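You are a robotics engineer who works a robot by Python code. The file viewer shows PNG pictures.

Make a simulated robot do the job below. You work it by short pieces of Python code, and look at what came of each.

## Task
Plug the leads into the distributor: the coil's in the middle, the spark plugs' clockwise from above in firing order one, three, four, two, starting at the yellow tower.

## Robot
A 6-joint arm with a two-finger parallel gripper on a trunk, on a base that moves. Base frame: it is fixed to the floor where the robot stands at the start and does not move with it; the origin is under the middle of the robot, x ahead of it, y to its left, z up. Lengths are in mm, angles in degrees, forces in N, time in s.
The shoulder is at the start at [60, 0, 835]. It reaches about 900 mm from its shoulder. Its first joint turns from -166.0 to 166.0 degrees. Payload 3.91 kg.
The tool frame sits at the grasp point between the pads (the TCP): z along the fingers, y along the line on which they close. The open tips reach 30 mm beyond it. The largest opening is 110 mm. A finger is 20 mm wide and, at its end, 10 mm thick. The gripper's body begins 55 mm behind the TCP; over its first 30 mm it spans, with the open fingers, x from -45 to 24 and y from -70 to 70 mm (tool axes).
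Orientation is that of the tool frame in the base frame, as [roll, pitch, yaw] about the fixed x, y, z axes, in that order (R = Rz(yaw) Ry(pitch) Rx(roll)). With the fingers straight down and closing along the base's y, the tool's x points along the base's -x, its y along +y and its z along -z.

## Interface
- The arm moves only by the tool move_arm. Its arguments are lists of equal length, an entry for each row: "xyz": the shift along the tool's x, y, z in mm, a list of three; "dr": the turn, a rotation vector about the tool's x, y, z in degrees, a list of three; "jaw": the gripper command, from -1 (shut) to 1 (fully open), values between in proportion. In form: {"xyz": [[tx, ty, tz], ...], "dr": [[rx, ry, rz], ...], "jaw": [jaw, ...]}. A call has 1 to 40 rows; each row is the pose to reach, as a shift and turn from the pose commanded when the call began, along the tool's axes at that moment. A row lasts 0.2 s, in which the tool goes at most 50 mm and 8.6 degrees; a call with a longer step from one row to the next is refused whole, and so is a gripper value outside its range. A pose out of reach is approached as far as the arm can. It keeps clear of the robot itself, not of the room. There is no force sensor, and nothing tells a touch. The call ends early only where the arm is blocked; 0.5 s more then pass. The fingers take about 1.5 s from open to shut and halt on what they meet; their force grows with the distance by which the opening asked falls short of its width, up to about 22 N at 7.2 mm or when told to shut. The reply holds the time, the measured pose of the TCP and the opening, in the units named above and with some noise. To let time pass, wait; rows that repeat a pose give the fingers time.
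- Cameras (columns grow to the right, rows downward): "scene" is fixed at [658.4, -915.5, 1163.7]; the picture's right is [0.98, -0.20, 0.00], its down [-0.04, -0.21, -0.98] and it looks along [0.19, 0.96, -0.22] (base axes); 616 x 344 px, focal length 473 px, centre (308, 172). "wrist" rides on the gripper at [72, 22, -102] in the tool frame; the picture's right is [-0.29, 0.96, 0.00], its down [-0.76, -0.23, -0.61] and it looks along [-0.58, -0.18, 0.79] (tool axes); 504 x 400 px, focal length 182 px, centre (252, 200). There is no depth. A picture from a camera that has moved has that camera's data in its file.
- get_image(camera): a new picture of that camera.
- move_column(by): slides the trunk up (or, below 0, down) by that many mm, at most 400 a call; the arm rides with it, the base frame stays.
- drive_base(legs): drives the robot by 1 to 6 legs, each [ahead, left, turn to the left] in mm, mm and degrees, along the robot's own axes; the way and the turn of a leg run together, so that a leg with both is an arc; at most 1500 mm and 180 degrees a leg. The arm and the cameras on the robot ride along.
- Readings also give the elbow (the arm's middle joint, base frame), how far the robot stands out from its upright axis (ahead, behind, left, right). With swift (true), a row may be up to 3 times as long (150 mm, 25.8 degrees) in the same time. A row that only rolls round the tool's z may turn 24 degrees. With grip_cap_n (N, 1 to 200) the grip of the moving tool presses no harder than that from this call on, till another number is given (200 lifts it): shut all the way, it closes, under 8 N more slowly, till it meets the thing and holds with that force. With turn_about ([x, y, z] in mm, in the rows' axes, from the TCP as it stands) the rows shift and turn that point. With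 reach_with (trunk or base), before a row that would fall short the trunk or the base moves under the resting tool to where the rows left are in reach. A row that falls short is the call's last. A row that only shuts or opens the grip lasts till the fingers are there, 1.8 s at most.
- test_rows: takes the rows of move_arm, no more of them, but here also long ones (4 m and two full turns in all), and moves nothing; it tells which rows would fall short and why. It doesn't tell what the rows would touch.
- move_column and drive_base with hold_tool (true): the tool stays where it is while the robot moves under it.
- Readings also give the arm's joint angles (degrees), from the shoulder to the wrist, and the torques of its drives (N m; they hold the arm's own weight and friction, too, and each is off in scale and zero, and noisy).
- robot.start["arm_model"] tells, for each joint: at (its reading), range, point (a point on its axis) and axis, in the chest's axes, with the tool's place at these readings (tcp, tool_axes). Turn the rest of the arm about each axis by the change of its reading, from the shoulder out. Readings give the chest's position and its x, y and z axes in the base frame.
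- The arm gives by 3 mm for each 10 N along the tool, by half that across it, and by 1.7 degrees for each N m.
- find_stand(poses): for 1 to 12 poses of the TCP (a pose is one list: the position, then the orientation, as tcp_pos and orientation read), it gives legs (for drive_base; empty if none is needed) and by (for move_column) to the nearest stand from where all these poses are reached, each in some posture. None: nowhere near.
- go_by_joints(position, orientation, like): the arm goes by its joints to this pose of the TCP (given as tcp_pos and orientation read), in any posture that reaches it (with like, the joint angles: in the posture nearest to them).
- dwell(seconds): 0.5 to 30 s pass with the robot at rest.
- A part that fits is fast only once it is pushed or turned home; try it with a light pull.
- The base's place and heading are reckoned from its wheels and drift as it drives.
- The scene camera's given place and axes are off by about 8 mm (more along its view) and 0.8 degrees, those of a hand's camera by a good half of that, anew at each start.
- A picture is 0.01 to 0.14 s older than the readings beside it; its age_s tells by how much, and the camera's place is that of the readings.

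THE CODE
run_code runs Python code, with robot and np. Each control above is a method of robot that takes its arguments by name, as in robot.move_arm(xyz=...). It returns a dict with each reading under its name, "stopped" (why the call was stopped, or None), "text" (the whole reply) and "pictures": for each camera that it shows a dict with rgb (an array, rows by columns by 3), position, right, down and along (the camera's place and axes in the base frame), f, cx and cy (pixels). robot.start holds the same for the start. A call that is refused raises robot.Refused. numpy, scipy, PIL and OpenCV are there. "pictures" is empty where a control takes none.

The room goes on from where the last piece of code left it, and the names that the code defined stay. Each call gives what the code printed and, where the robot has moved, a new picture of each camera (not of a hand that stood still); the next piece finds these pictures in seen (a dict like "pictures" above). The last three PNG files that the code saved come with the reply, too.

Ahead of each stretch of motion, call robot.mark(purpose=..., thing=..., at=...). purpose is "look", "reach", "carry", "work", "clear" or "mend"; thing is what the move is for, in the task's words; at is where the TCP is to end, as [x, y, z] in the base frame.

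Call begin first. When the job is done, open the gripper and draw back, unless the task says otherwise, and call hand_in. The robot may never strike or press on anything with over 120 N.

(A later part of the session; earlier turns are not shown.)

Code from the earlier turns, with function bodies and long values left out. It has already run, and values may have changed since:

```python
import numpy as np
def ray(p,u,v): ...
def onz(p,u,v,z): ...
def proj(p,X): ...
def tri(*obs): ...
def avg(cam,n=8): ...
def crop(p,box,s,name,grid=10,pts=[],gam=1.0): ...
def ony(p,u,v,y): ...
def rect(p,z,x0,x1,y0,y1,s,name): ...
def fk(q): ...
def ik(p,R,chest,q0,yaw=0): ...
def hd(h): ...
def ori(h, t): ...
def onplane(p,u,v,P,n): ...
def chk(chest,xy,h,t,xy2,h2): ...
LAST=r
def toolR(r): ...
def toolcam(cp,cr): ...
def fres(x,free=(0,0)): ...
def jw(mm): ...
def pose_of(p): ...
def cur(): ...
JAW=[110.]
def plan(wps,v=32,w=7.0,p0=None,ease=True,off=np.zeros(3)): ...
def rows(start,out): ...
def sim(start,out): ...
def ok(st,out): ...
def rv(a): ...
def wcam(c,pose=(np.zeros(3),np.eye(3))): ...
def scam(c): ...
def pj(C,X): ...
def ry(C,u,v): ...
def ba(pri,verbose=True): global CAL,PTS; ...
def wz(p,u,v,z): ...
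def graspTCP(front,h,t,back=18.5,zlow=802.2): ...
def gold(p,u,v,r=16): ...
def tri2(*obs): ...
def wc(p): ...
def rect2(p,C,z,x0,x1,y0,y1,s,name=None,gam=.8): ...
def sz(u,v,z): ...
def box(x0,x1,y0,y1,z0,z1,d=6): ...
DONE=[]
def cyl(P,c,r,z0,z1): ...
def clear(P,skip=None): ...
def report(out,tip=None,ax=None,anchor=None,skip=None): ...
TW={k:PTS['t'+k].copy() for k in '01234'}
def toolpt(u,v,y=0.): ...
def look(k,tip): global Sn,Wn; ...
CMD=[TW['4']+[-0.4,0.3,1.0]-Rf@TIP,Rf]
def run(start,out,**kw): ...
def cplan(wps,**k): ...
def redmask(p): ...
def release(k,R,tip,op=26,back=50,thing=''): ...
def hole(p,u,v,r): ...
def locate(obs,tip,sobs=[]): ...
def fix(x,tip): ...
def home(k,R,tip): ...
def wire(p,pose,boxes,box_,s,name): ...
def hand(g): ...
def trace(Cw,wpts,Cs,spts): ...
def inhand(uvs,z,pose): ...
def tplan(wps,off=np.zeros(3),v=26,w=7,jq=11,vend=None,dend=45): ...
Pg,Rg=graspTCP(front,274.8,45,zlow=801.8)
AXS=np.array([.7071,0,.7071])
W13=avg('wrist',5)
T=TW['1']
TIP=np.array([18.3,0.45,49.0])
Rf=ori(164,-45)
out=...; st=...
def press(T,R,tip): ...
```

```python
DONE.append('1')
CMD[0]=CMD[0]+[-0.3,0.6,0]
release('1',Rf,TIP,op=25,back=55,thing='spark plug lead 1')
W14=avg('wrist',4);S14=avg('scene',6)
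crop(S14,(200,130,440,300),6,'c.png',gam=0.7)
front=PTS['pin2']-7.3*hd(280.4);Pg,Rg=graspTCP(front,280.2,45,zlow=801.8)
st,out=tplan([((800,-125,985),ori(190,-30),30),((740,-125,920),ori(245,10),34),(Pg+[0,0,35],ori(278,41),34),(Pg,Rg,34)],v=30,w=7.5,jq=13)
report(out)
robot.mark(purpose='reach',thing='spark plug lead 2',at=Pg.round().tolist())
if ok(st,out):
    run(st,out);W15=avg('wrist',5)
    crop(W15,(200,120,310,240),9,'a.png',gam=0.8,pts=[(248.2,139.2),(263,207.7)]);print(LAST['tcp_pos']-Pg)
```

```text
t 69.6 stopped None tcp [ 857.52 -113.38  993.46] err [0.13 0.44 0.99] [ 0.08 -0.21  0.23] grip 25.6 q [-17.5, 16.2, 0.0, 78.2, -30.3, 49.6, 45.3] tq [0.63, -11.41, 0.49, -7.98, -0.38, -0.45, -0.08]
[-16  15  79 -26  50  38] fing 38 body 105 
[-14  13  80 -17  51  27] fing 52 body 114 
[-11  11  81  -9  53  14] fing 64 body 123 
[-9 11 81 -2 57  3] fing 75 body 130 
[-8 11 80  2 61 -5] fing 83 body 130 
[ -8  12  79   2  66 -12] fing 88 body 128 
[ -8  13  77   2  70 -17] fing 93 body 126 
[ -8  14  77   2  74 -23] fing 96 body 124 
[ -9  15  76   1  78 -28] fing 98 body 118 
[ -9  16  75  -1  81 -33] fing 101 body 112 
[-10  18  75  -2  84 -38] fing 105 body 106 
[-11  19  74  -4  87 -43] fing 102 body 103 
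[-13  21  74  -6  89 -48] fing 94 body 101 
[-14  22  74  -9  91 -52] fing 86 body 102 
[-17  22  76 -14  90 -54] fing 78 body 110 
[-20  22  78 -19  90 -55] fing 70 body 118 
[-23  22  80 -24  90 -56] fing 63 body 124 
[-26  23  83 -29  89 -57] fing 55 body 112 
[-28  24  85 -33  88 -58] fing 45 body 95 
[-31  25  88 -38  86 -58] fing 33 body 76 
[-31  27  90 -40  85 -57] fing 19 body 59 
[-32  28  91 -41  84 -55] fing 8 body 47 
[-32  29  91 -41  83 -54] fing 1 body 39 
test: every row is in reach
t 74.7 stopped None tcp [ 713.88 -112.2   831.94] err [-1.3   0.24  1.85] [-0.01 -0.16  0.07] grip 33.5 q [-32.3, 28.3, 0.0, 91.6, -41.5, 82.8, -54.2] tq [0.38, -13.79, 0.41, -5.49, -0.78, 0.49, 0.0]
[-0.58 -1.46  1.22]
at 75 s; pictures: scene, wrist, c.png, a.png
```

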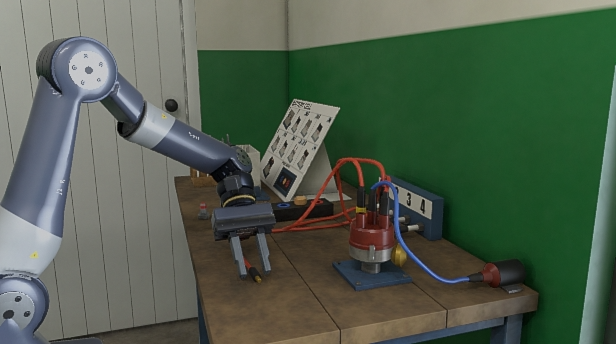

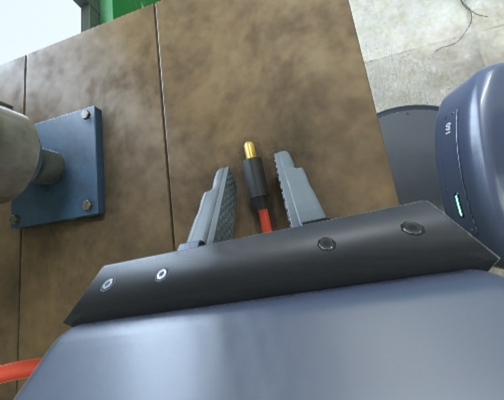

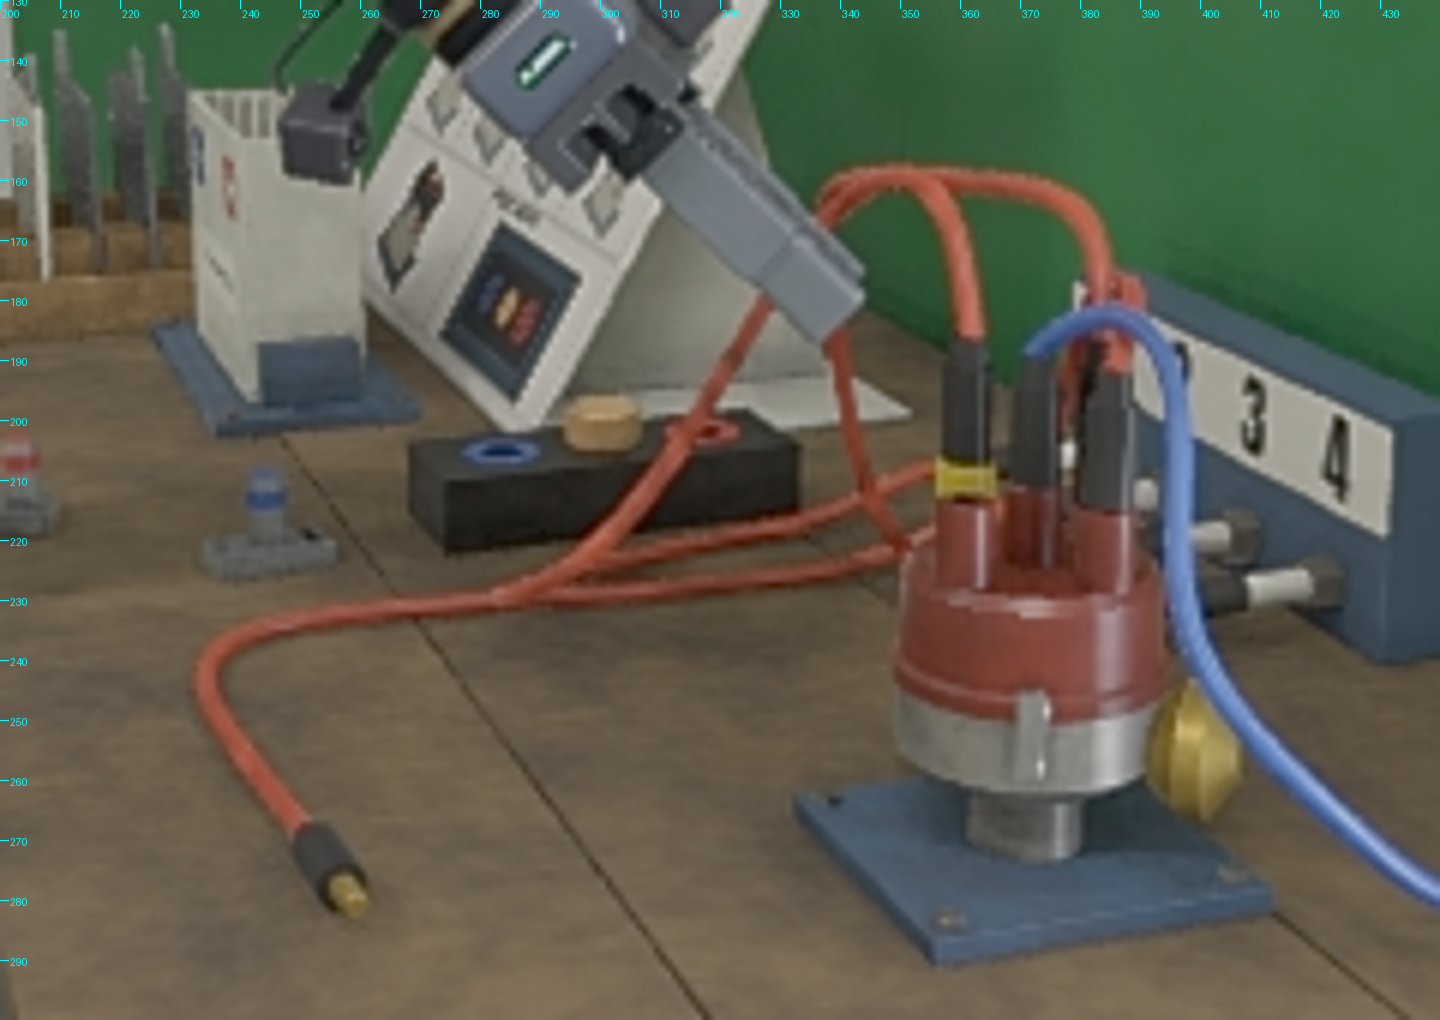

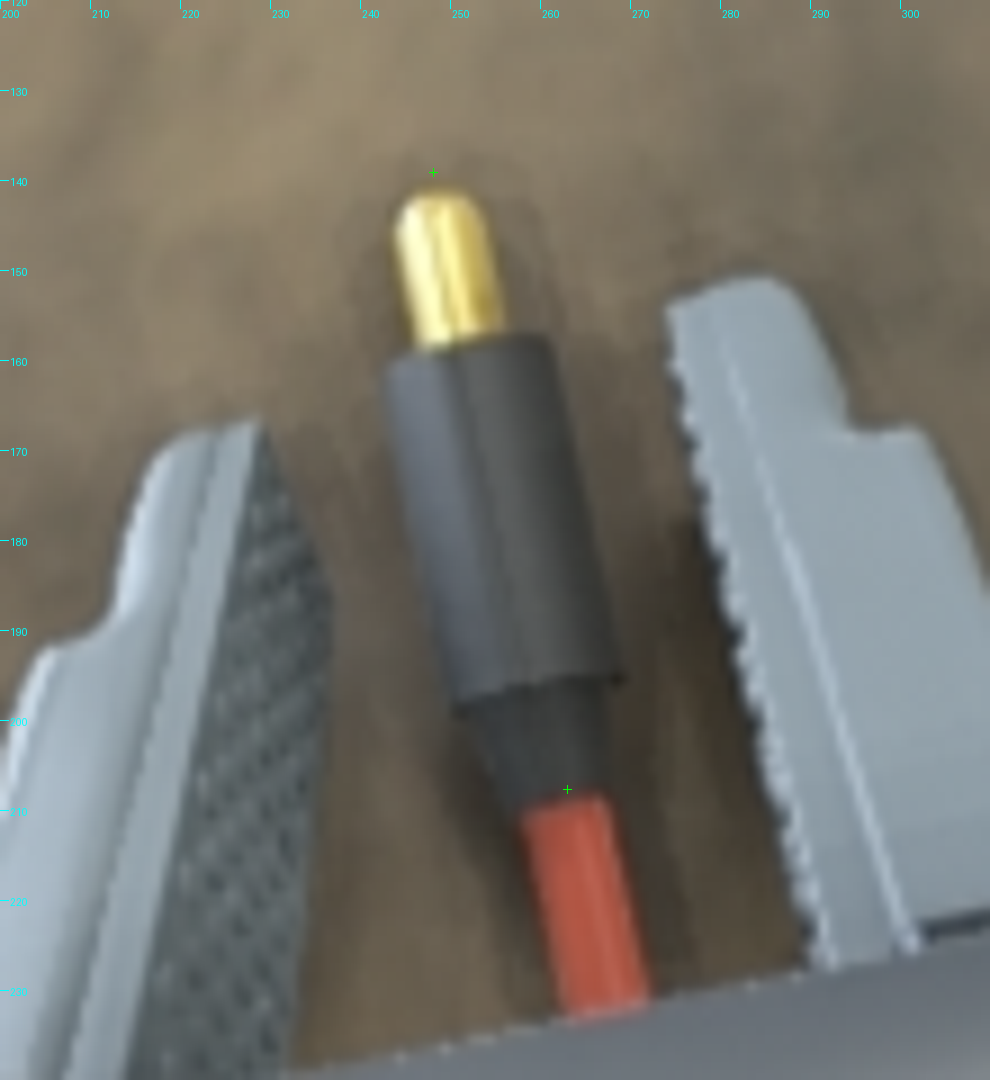

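```python
CMD[0]=CMD[0]+[0,-1.1,0.8]
run(tuple(CMD),[(Pg,Rg,30),(Pg,Rg,0)])
W16=avg('wrist',5)
crop(W16,(200,120,310,240),9,'a.png',gam=0.8,pts=[(248.2,139.2),(263,207.7)])
T=TW['2'];JAW[0]=0;Rf=ori(192,-45)
st,out=tplan([((726,-156,858),ori(273,37),0),((760,-165,918),ori(243,8),0),((820,-178,945),ori(208,-26),0),((868,-175,940),ori(194,-43),0),(T+[-11,-2.3,10],Rf,0),(T+[0,0,6],Rf,0)],off=TIP,v=28,w=7.2)
report(out,TIP,AXS,np.array([1024.,125,824]))
F,B=hand(26);print([round(clear(F@Rf.T+T+[0,0,dz]-Rf@TIP,'2'),1) for dz in(6,-16)])
```

```text
t 75.3 stopped None tcp [ 714.82 -111.1   830.88] err [-0.35  1.34  0.79] [-0.11 -0.18  0.1 ] grip 14.5 q [-32.4, 28.4, 0.0, 91.6, -41.5, 82.7, -53.9] tq [0.8, -13.6, 0.52, -4.86, -0.5, 0.62, -0.06]
[-31  28  90 -40  84 -56] fing 12 body 52 tip [ 723. -158.  818.] plug 10 span 384
[-30  26  87 -37  87 -57] fing 30 body 73 tip [ 724. -157.  835.] plug 27 span 381
[-28  25  82 -33  90 -60] fing 54 body 102 tip [ 726. -156.  856.] plug 50 span 378
[-25  24  78 -29  92 -60] fing 71 body 121 tip [ 729. -156.  871.] plug 66 span 375
[-22  24  75 -25  94 -59] fing 87 body 114 tip [ 733. -158.  884.] plug 80 span 373
[-19  24  71 -20  95 -59] fing 101 body 104 tip [ 740. -159.  895.] plug 91 span 371
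[-16  24  67 -15  97 -57] fing 113 body 94 tip [ 746. -161.  904.] plug 100 span 371
[-12  24  64 -11  98 -56] fing 107 body 87 tip [ 754. -163.  912.] plug 108 span 371
[ -9  25  62  -6  98 -54] fing 101 body 86 tip [ 761. -165.  919.] plug 112 span 372
[ -7  23  62  -3  95 -51] fing 97 body 94 tip [ 768. -167.  925.] plug 108 span 374
[ -5  22  63   0  92 -47] fing 93 body 104 tip [ 776. -170.  930.] plug 103 span 377
[ -2  20  64   3  88 -45] fing 88 body 114 tip [ 784. -172.  935.] plug 97 span 381
[  0  19  65   7  84 -42] fing 84 body 120 tip [ 793. -175.  939.] plug 92 span 385
[  2  18  67   9  80 -39] fing 80 body 127 tip [ 802. -177.  943.] plug 85 span 388
[  3  17  69  12  75 -36] fing 77 body 132 tip [ 813. -178.  945.] plug 77 span 390
[  4  15  72  15  68 -33] fing 72 body 134 tip [ 824. -178.  945.] plug 68 span 390
[  4  14  76  16  60 -30] fing 67 body 128 tip [ 838. -177.  944.] plug 56 span 388
[  4  13  80  16  51 -27] fing 56 body 119 tip [ 855. -176.  942.] plug 40 span 383
[  3  13  82  16  44 -24] fing 41 body 106 tip [ 872. -174.  939.] plug 23 span 376
[  2  15  81  15  41 -22] fing 28 body 92 tip [ 886. -172.  934.] plug 9 span 367
[  1  16  80  15  40 -21] fing 19 body 82 tip [ 896. -170.  930.] plug 3 span 360
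[  1  17  80  15  40 -21] fing 14 body 75 tip [ 903. -168.  928.] plug 1 span 356
[np.float64(10.7), np.float64(9.2)]
at 75 s; pictures: scene, wrist, a.png
```

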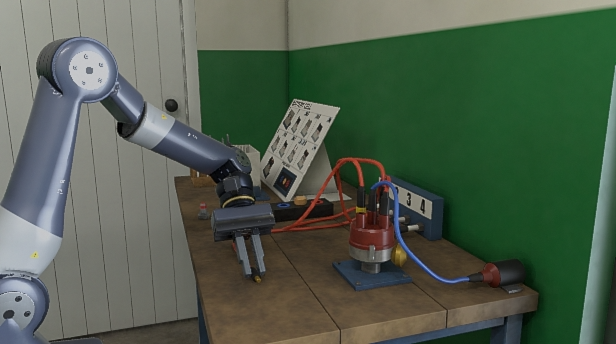

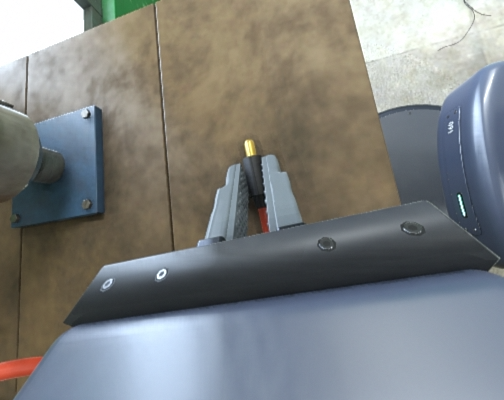

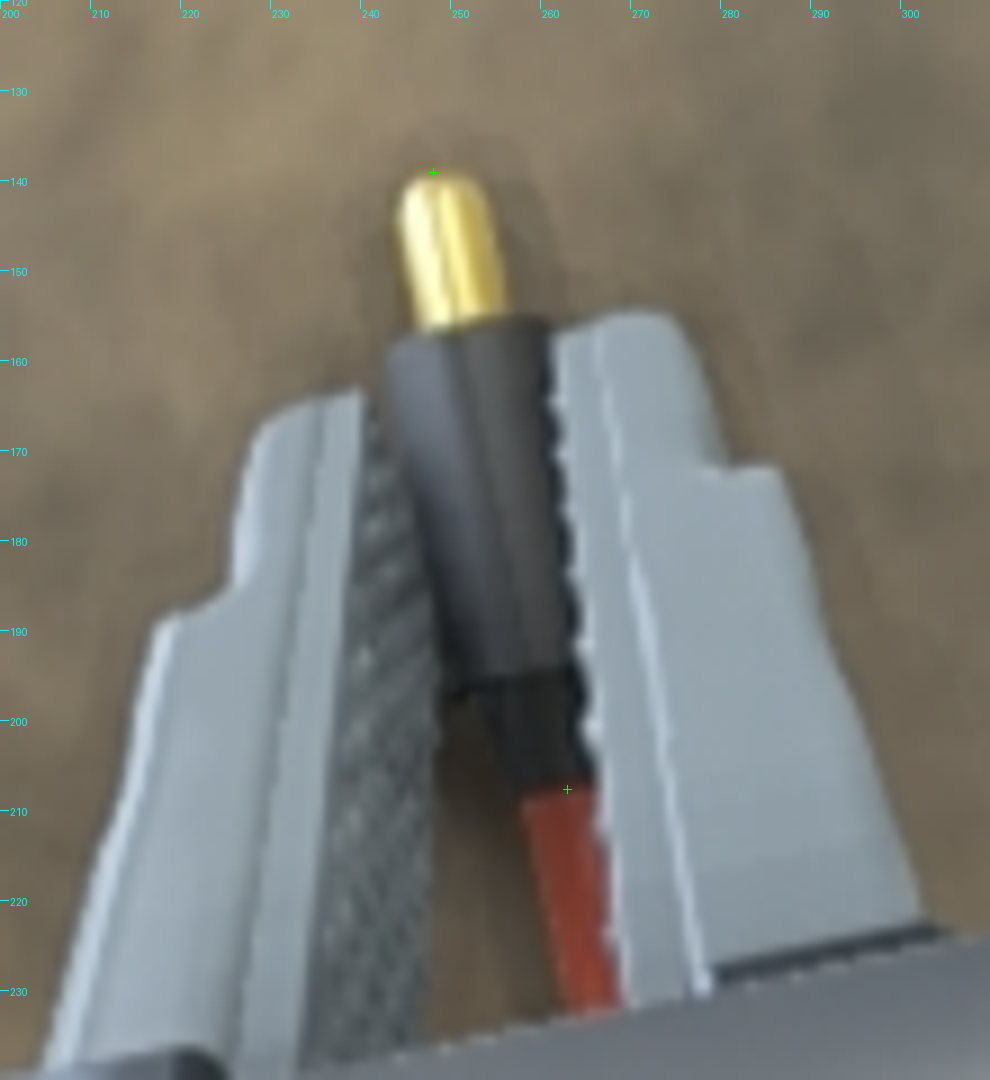

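```python
TIP=np.array([18.7,0.55,49.3])
robot.mark(purpose='carry',thing='spark plug lead 2',at=out[-1][0].round().tolist())
if ok(st,out):
    run(st,out);look('2',TIP)
    crop(Sn,(200,130,440,300),6,'c.png',gam=0.7)
```

```text
test: every row is in reach
t 80.1 stopped None tcp [ 880.47 -172.66  976.37] err [-0.96  0.62  0.87] [0.09 0.35 0.39] grip 14.5 q [1.0, 17.3, 0.0, 79.6, 15.0, 40.1, -21.3] tq [0.32, -12.57, 0.79, -8.31, 0.24, -0.8, 0.0]
tip-tower [-1.38  0.83  6.24] axis [-0.01  0.   -1.  ]
at 80 s; pictures: scene, wrist, a.png, b.png, c.png
```

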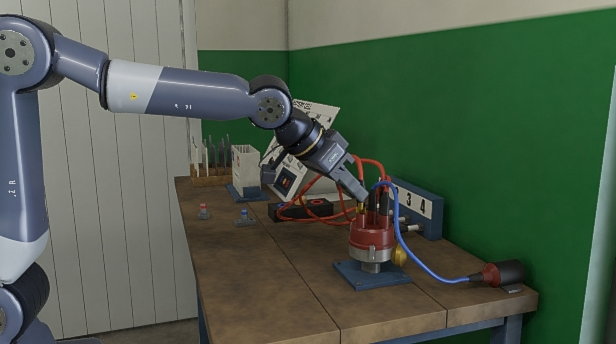

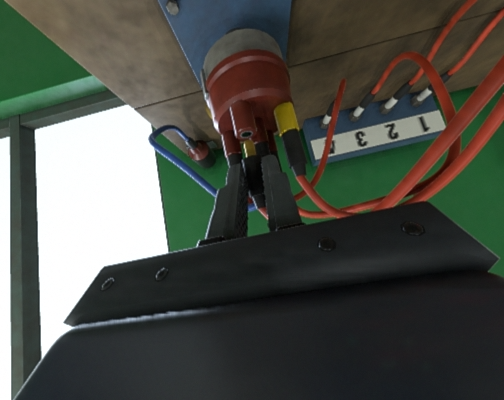

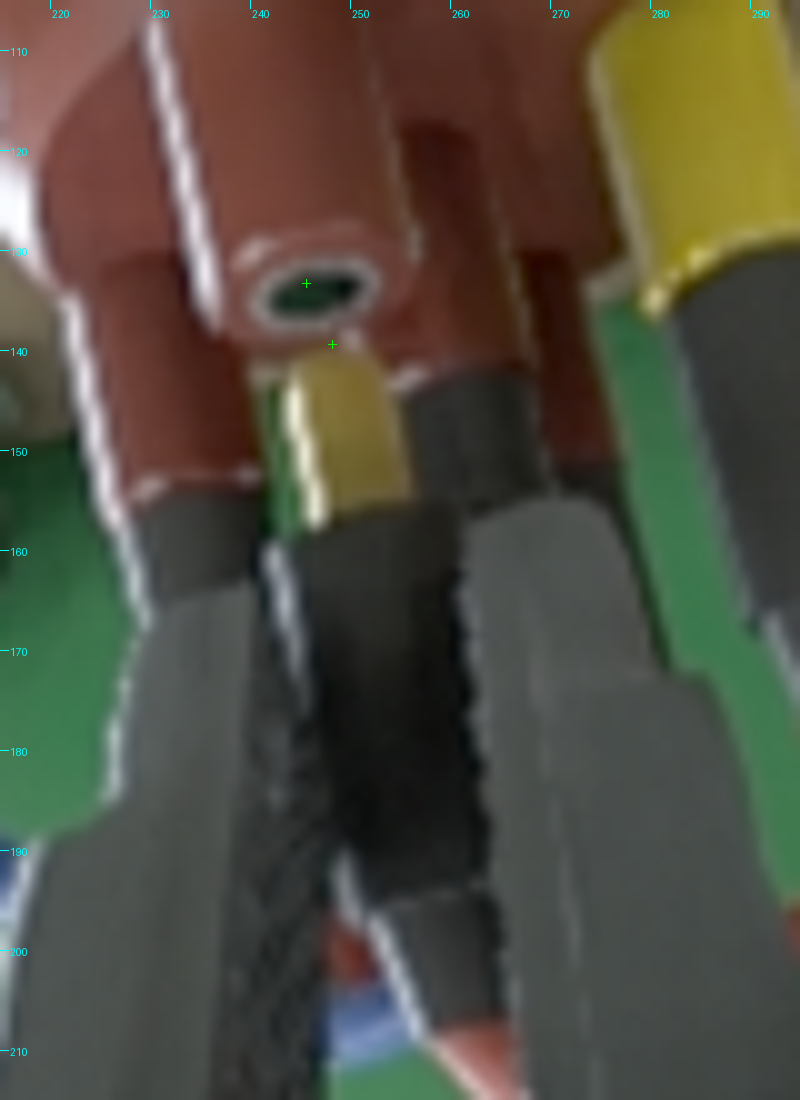

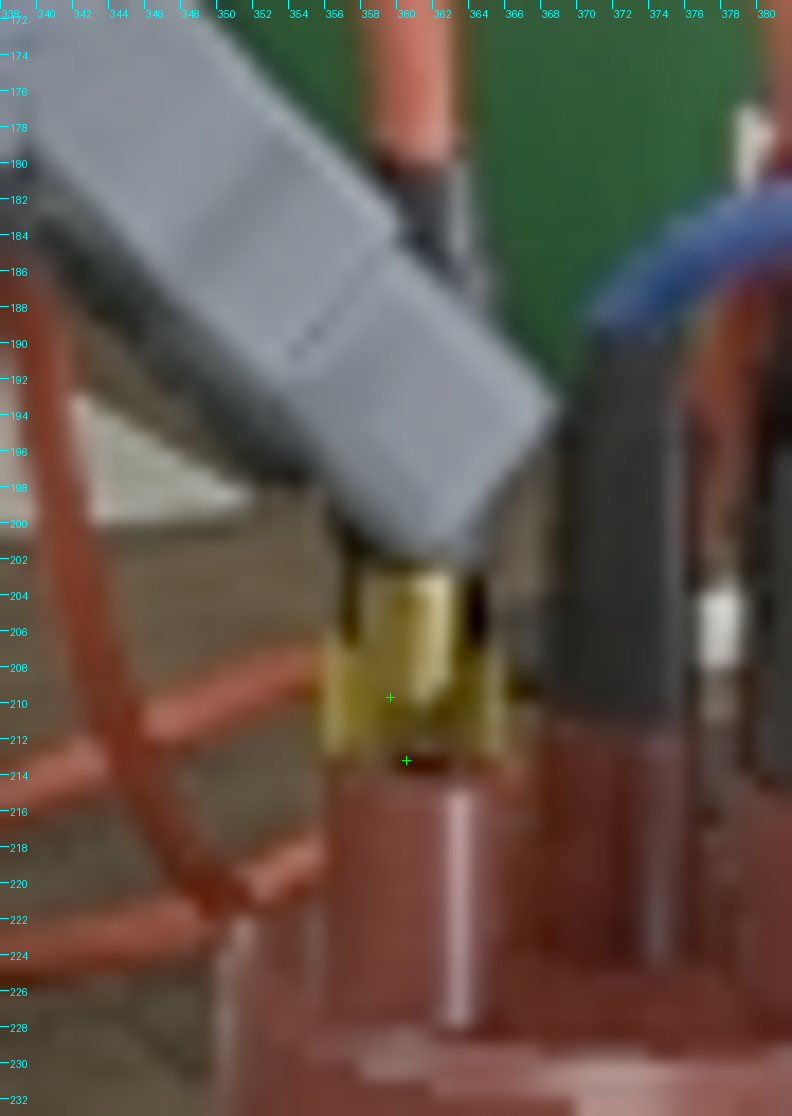

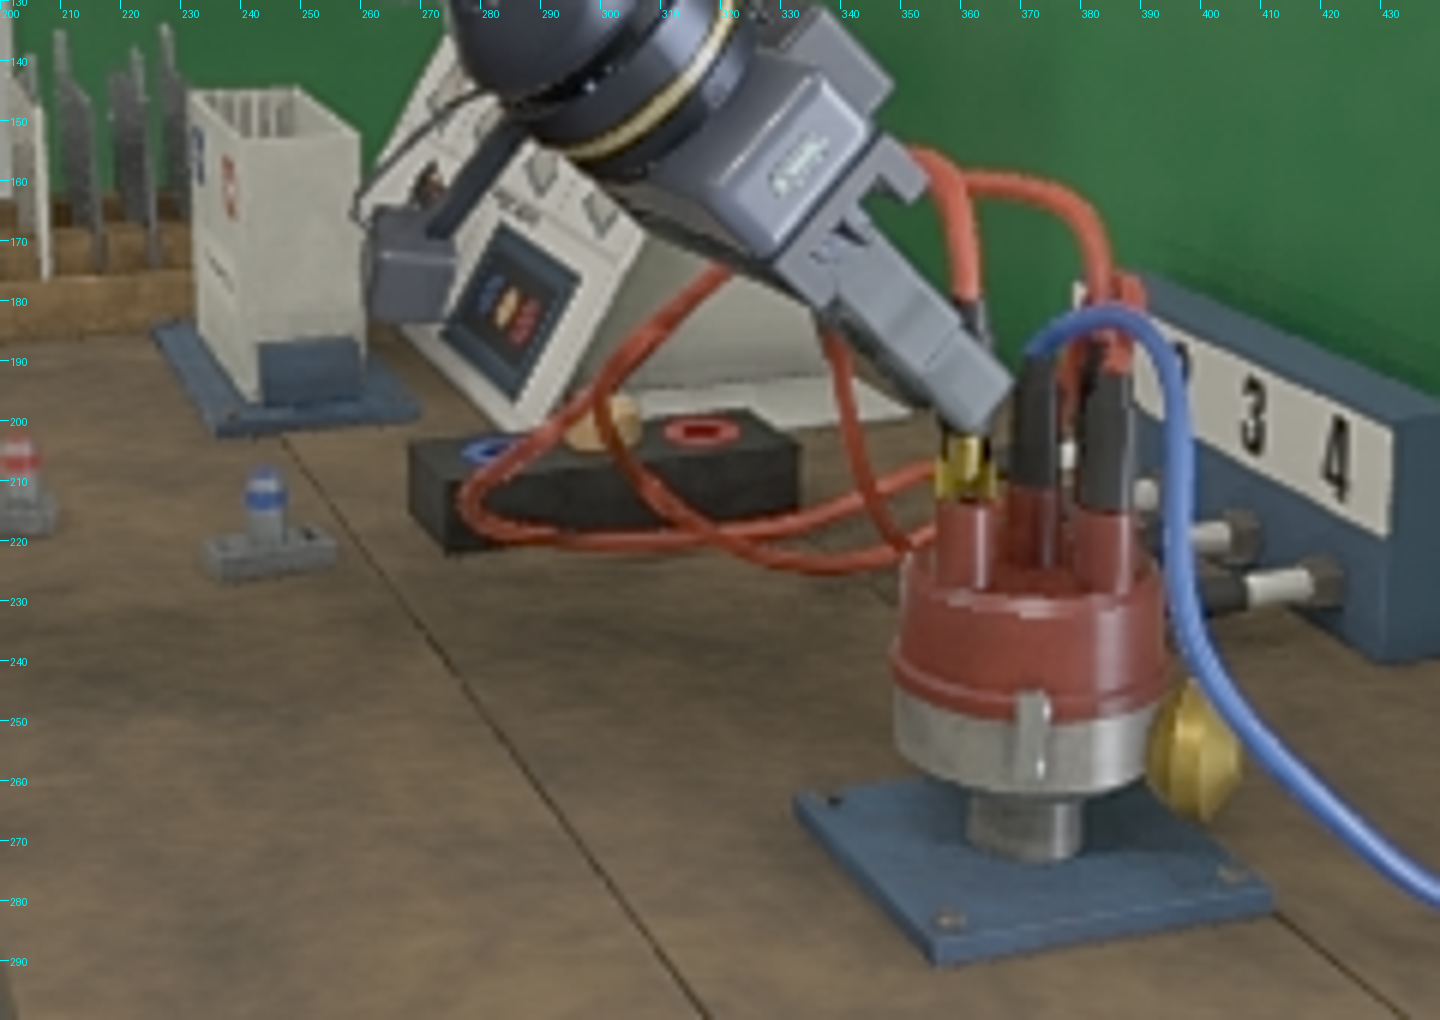

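```python
CMD[0]=CMD[0]+[-0.3,0.8,-0.4]
robot.mark(purpose='work',thing='spark plug lead 2',at=(T+[0,0,-16]-Rf@TIP).round().tolist())
press(T,Rf,TIP);look('2',TIP)
```

```text
t 83.0 stopped None tcp [ 881.74 -172.85  954.38] err [ 0.22  0.52 -1.61] [0.16 0.44 0.39] grip 14.5 q [1.1, 18.2, 0.0, 82.2, 16.4, 37.0, -23.0] tq [1.13, -14.67, 0.68, -10.02, 0.09, -1.48, 0.02]
tip-tower [ -0.18   0.79 -15.76] axis [-0.01  0.   -1.  ]
at 83 s; pictures: scene, wrist, a.png, b.png
```

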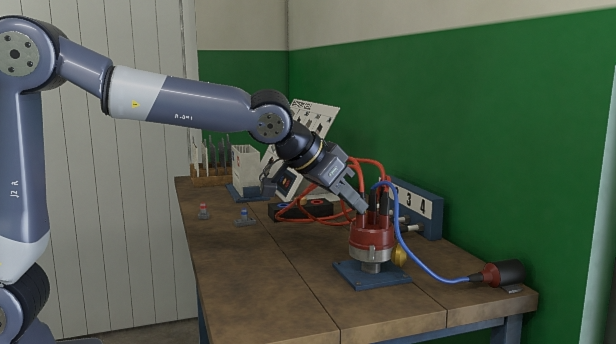

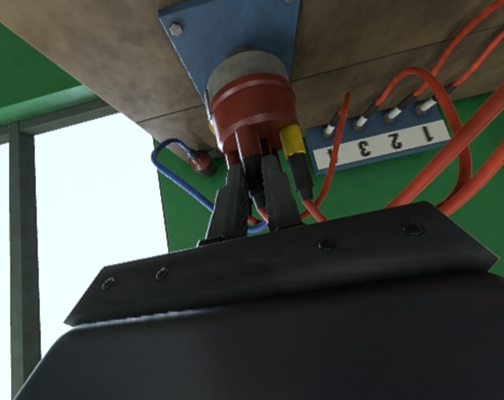

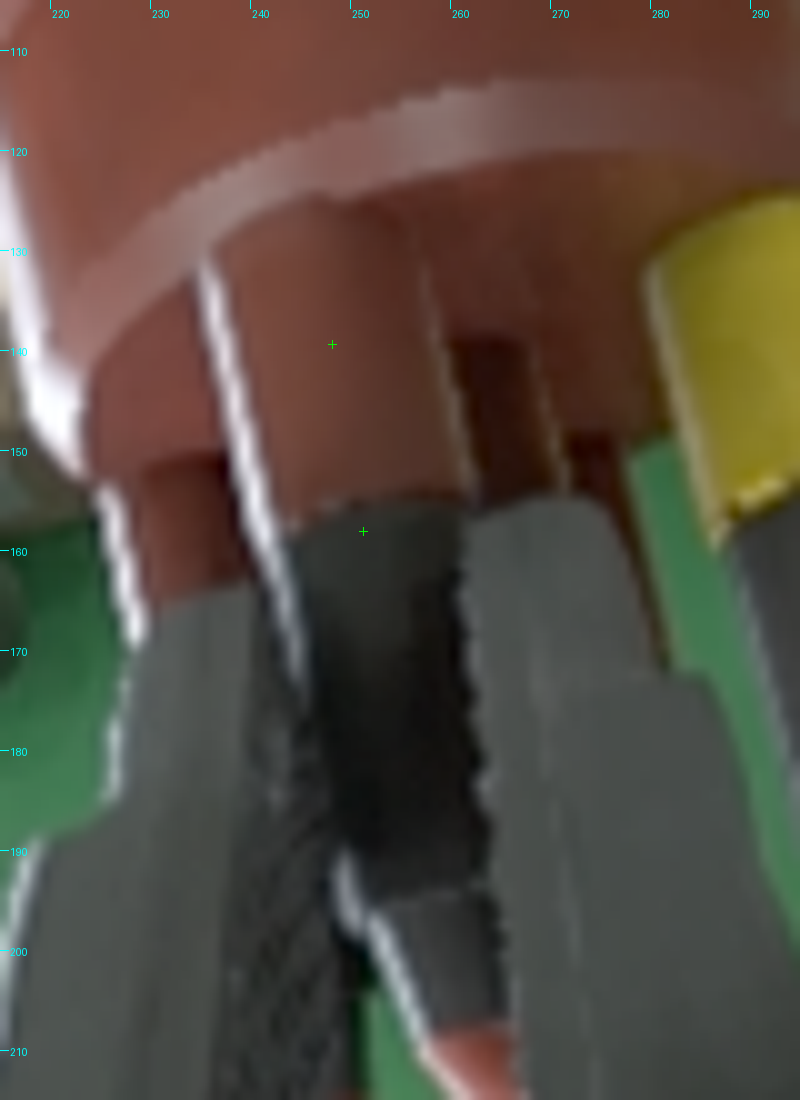

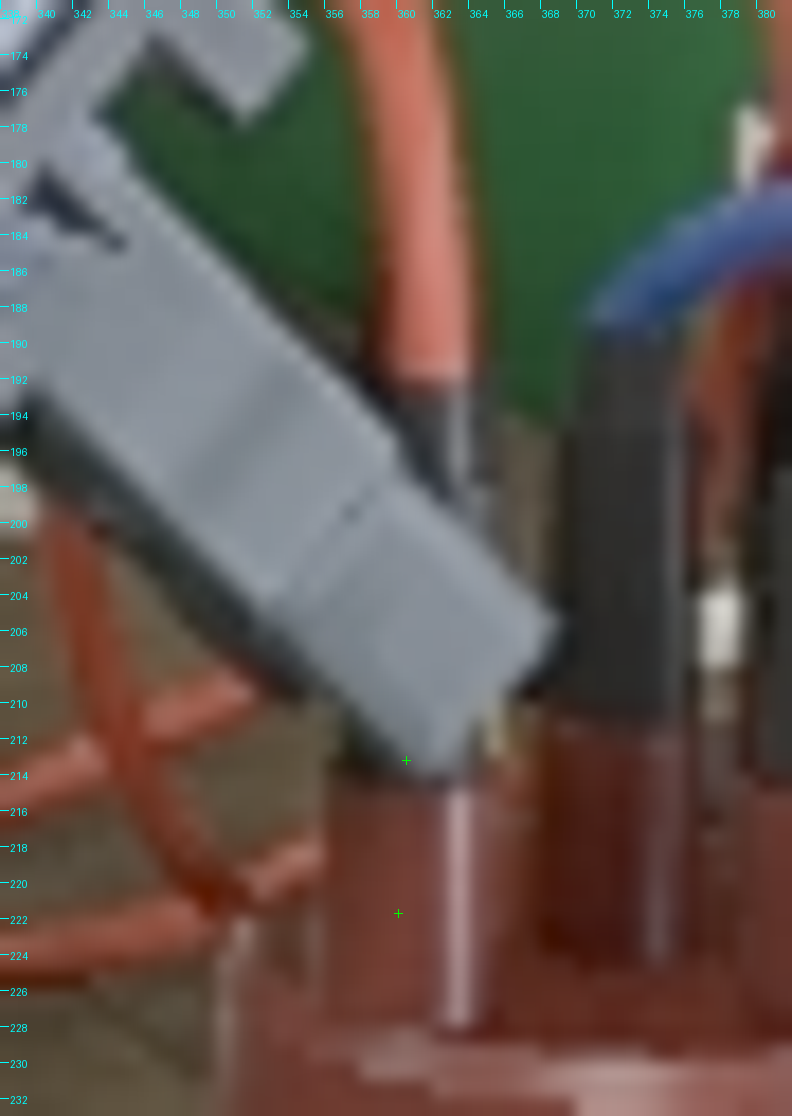

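```python
DONE.append('2')
p0=T+[0,0,-15.7]-Rf@TIP;z=Rf[:,2]
out=[(p0,Rf,0),(p0,Rf,28)]+[(p0-d*z,Rf,g) for d,g in((7,28),(24,28),(48,40),(74,60),(97,85),(113,105),(120,110))]
robot.mark(purpose='clear',thing='spark plug lead 2',at=out[-1][0].round().tolist())
if ok(tuple(CMD),out):
    run(tuple(CMD),out)
    WF=avg('wrist',10);SF=avg('scene',10)
    crop(WF,(205,70,315,200),10,'a.png',gam=0.65)
    crop(SF,(190,130,550,320),4,'b.png',gam=0.7)
    crop(WF,(170,0,504,230),4,'c.png',gam=0.7)
```

```text
test: every row is in reach
t 85.5 stopped None tcp [ 797.82 -190.05 1039.06] err [-0.7   0.96 -0.09] [ 0.07  0.08 -0.1 ] grip 109.9 q [4.3, 3.2, 0.0, 84.2, 15.2, 49.9, -21.8] tq [0.03, -7.23, 0.76, -8.11, 0.08, -0.62, 0.01]
at 85 s; pictures: scene, wrist, a.png, b.png, c.png
```

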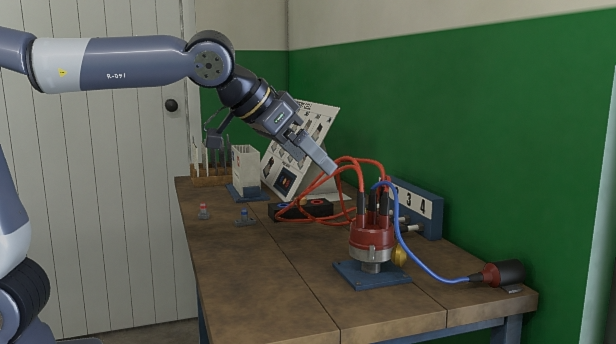

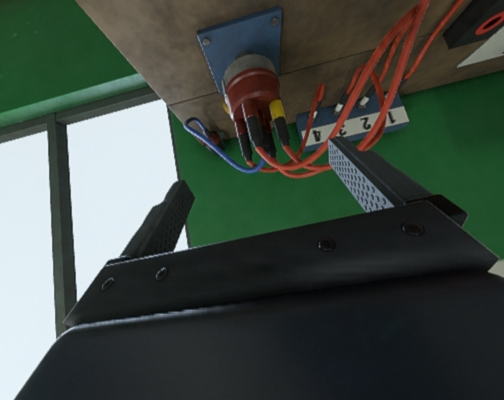

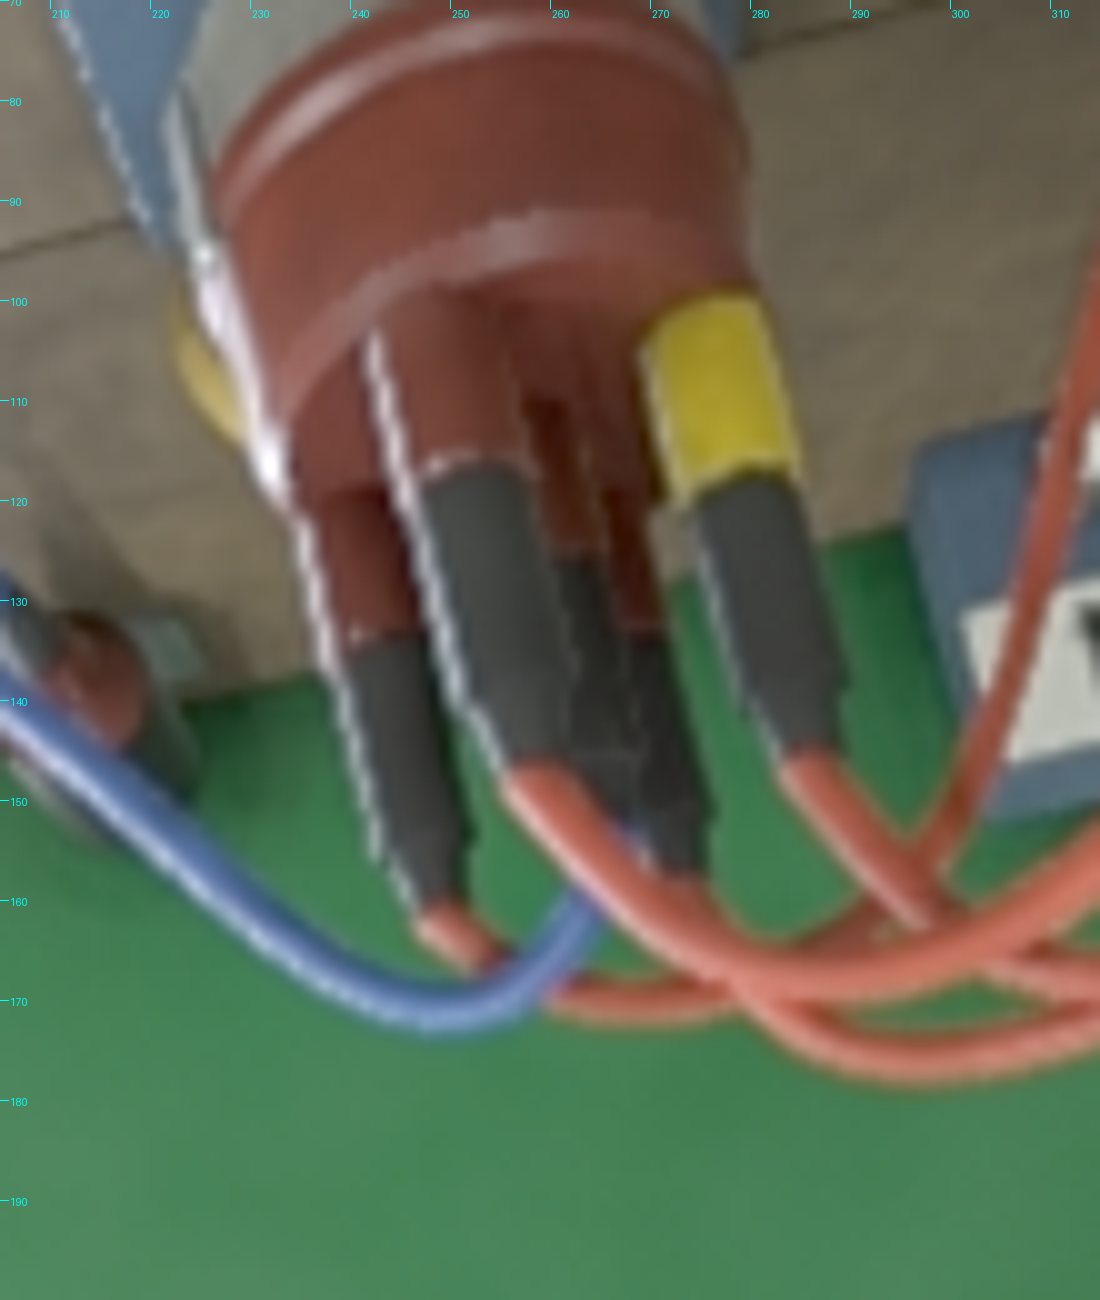

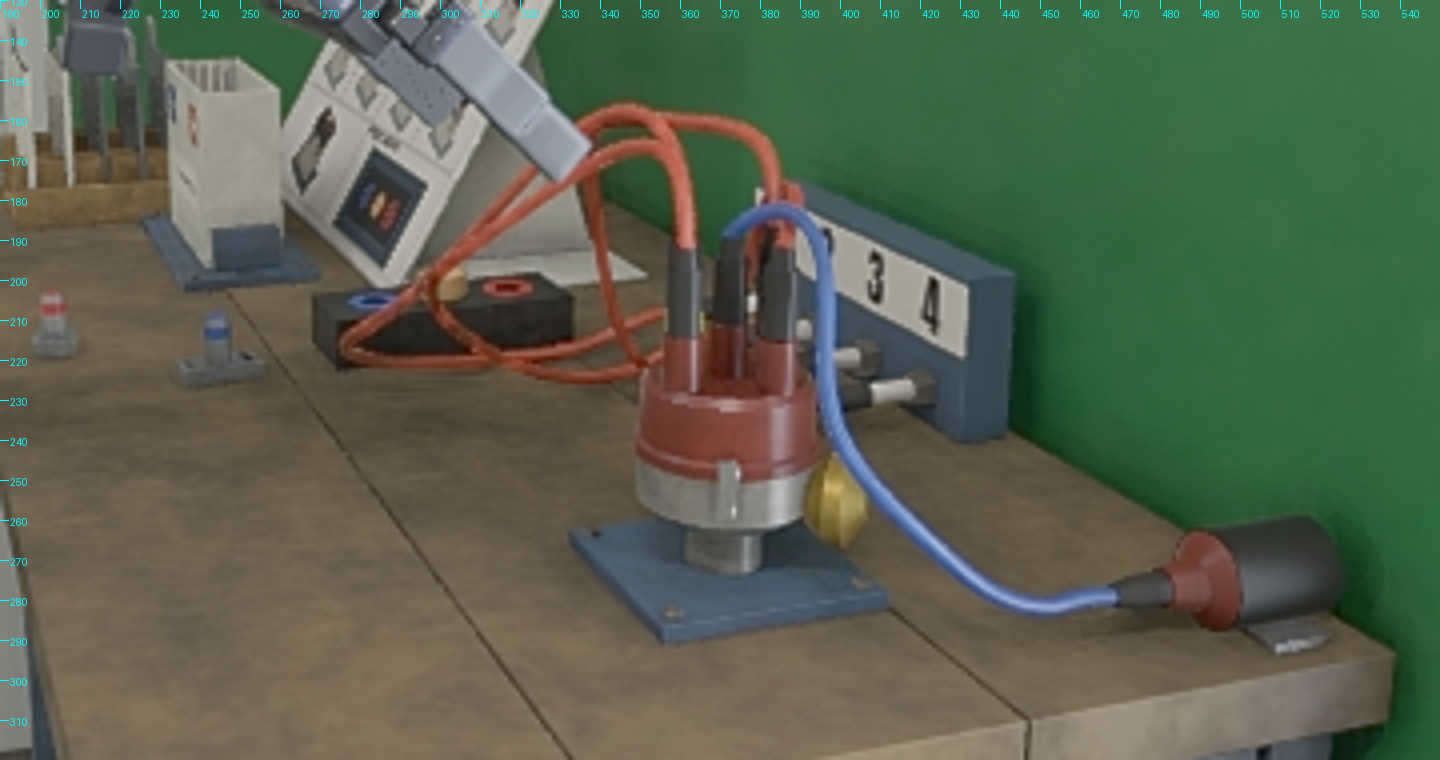

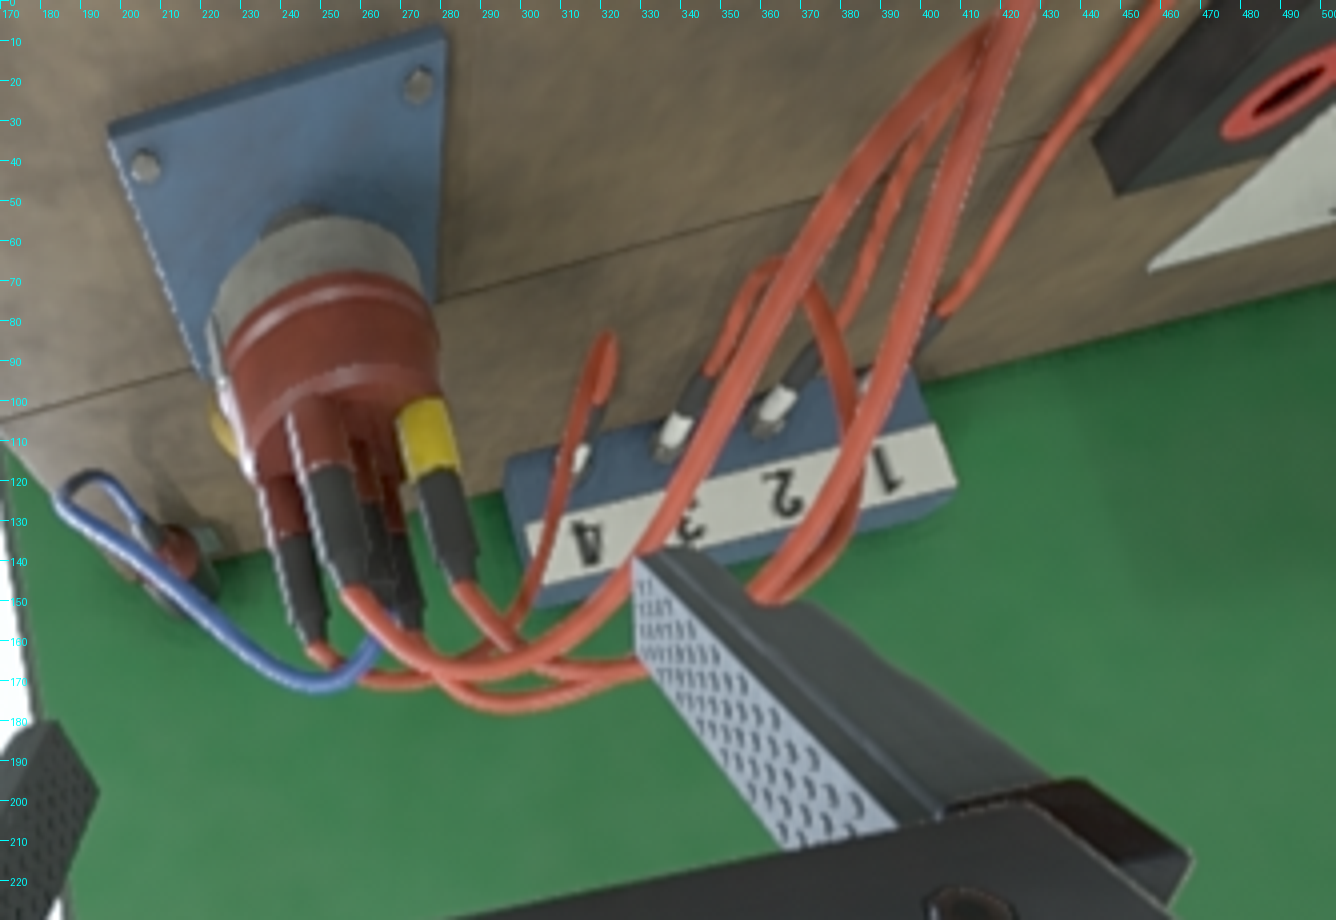

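Request:
hand_in()

```text
Handed in.
```

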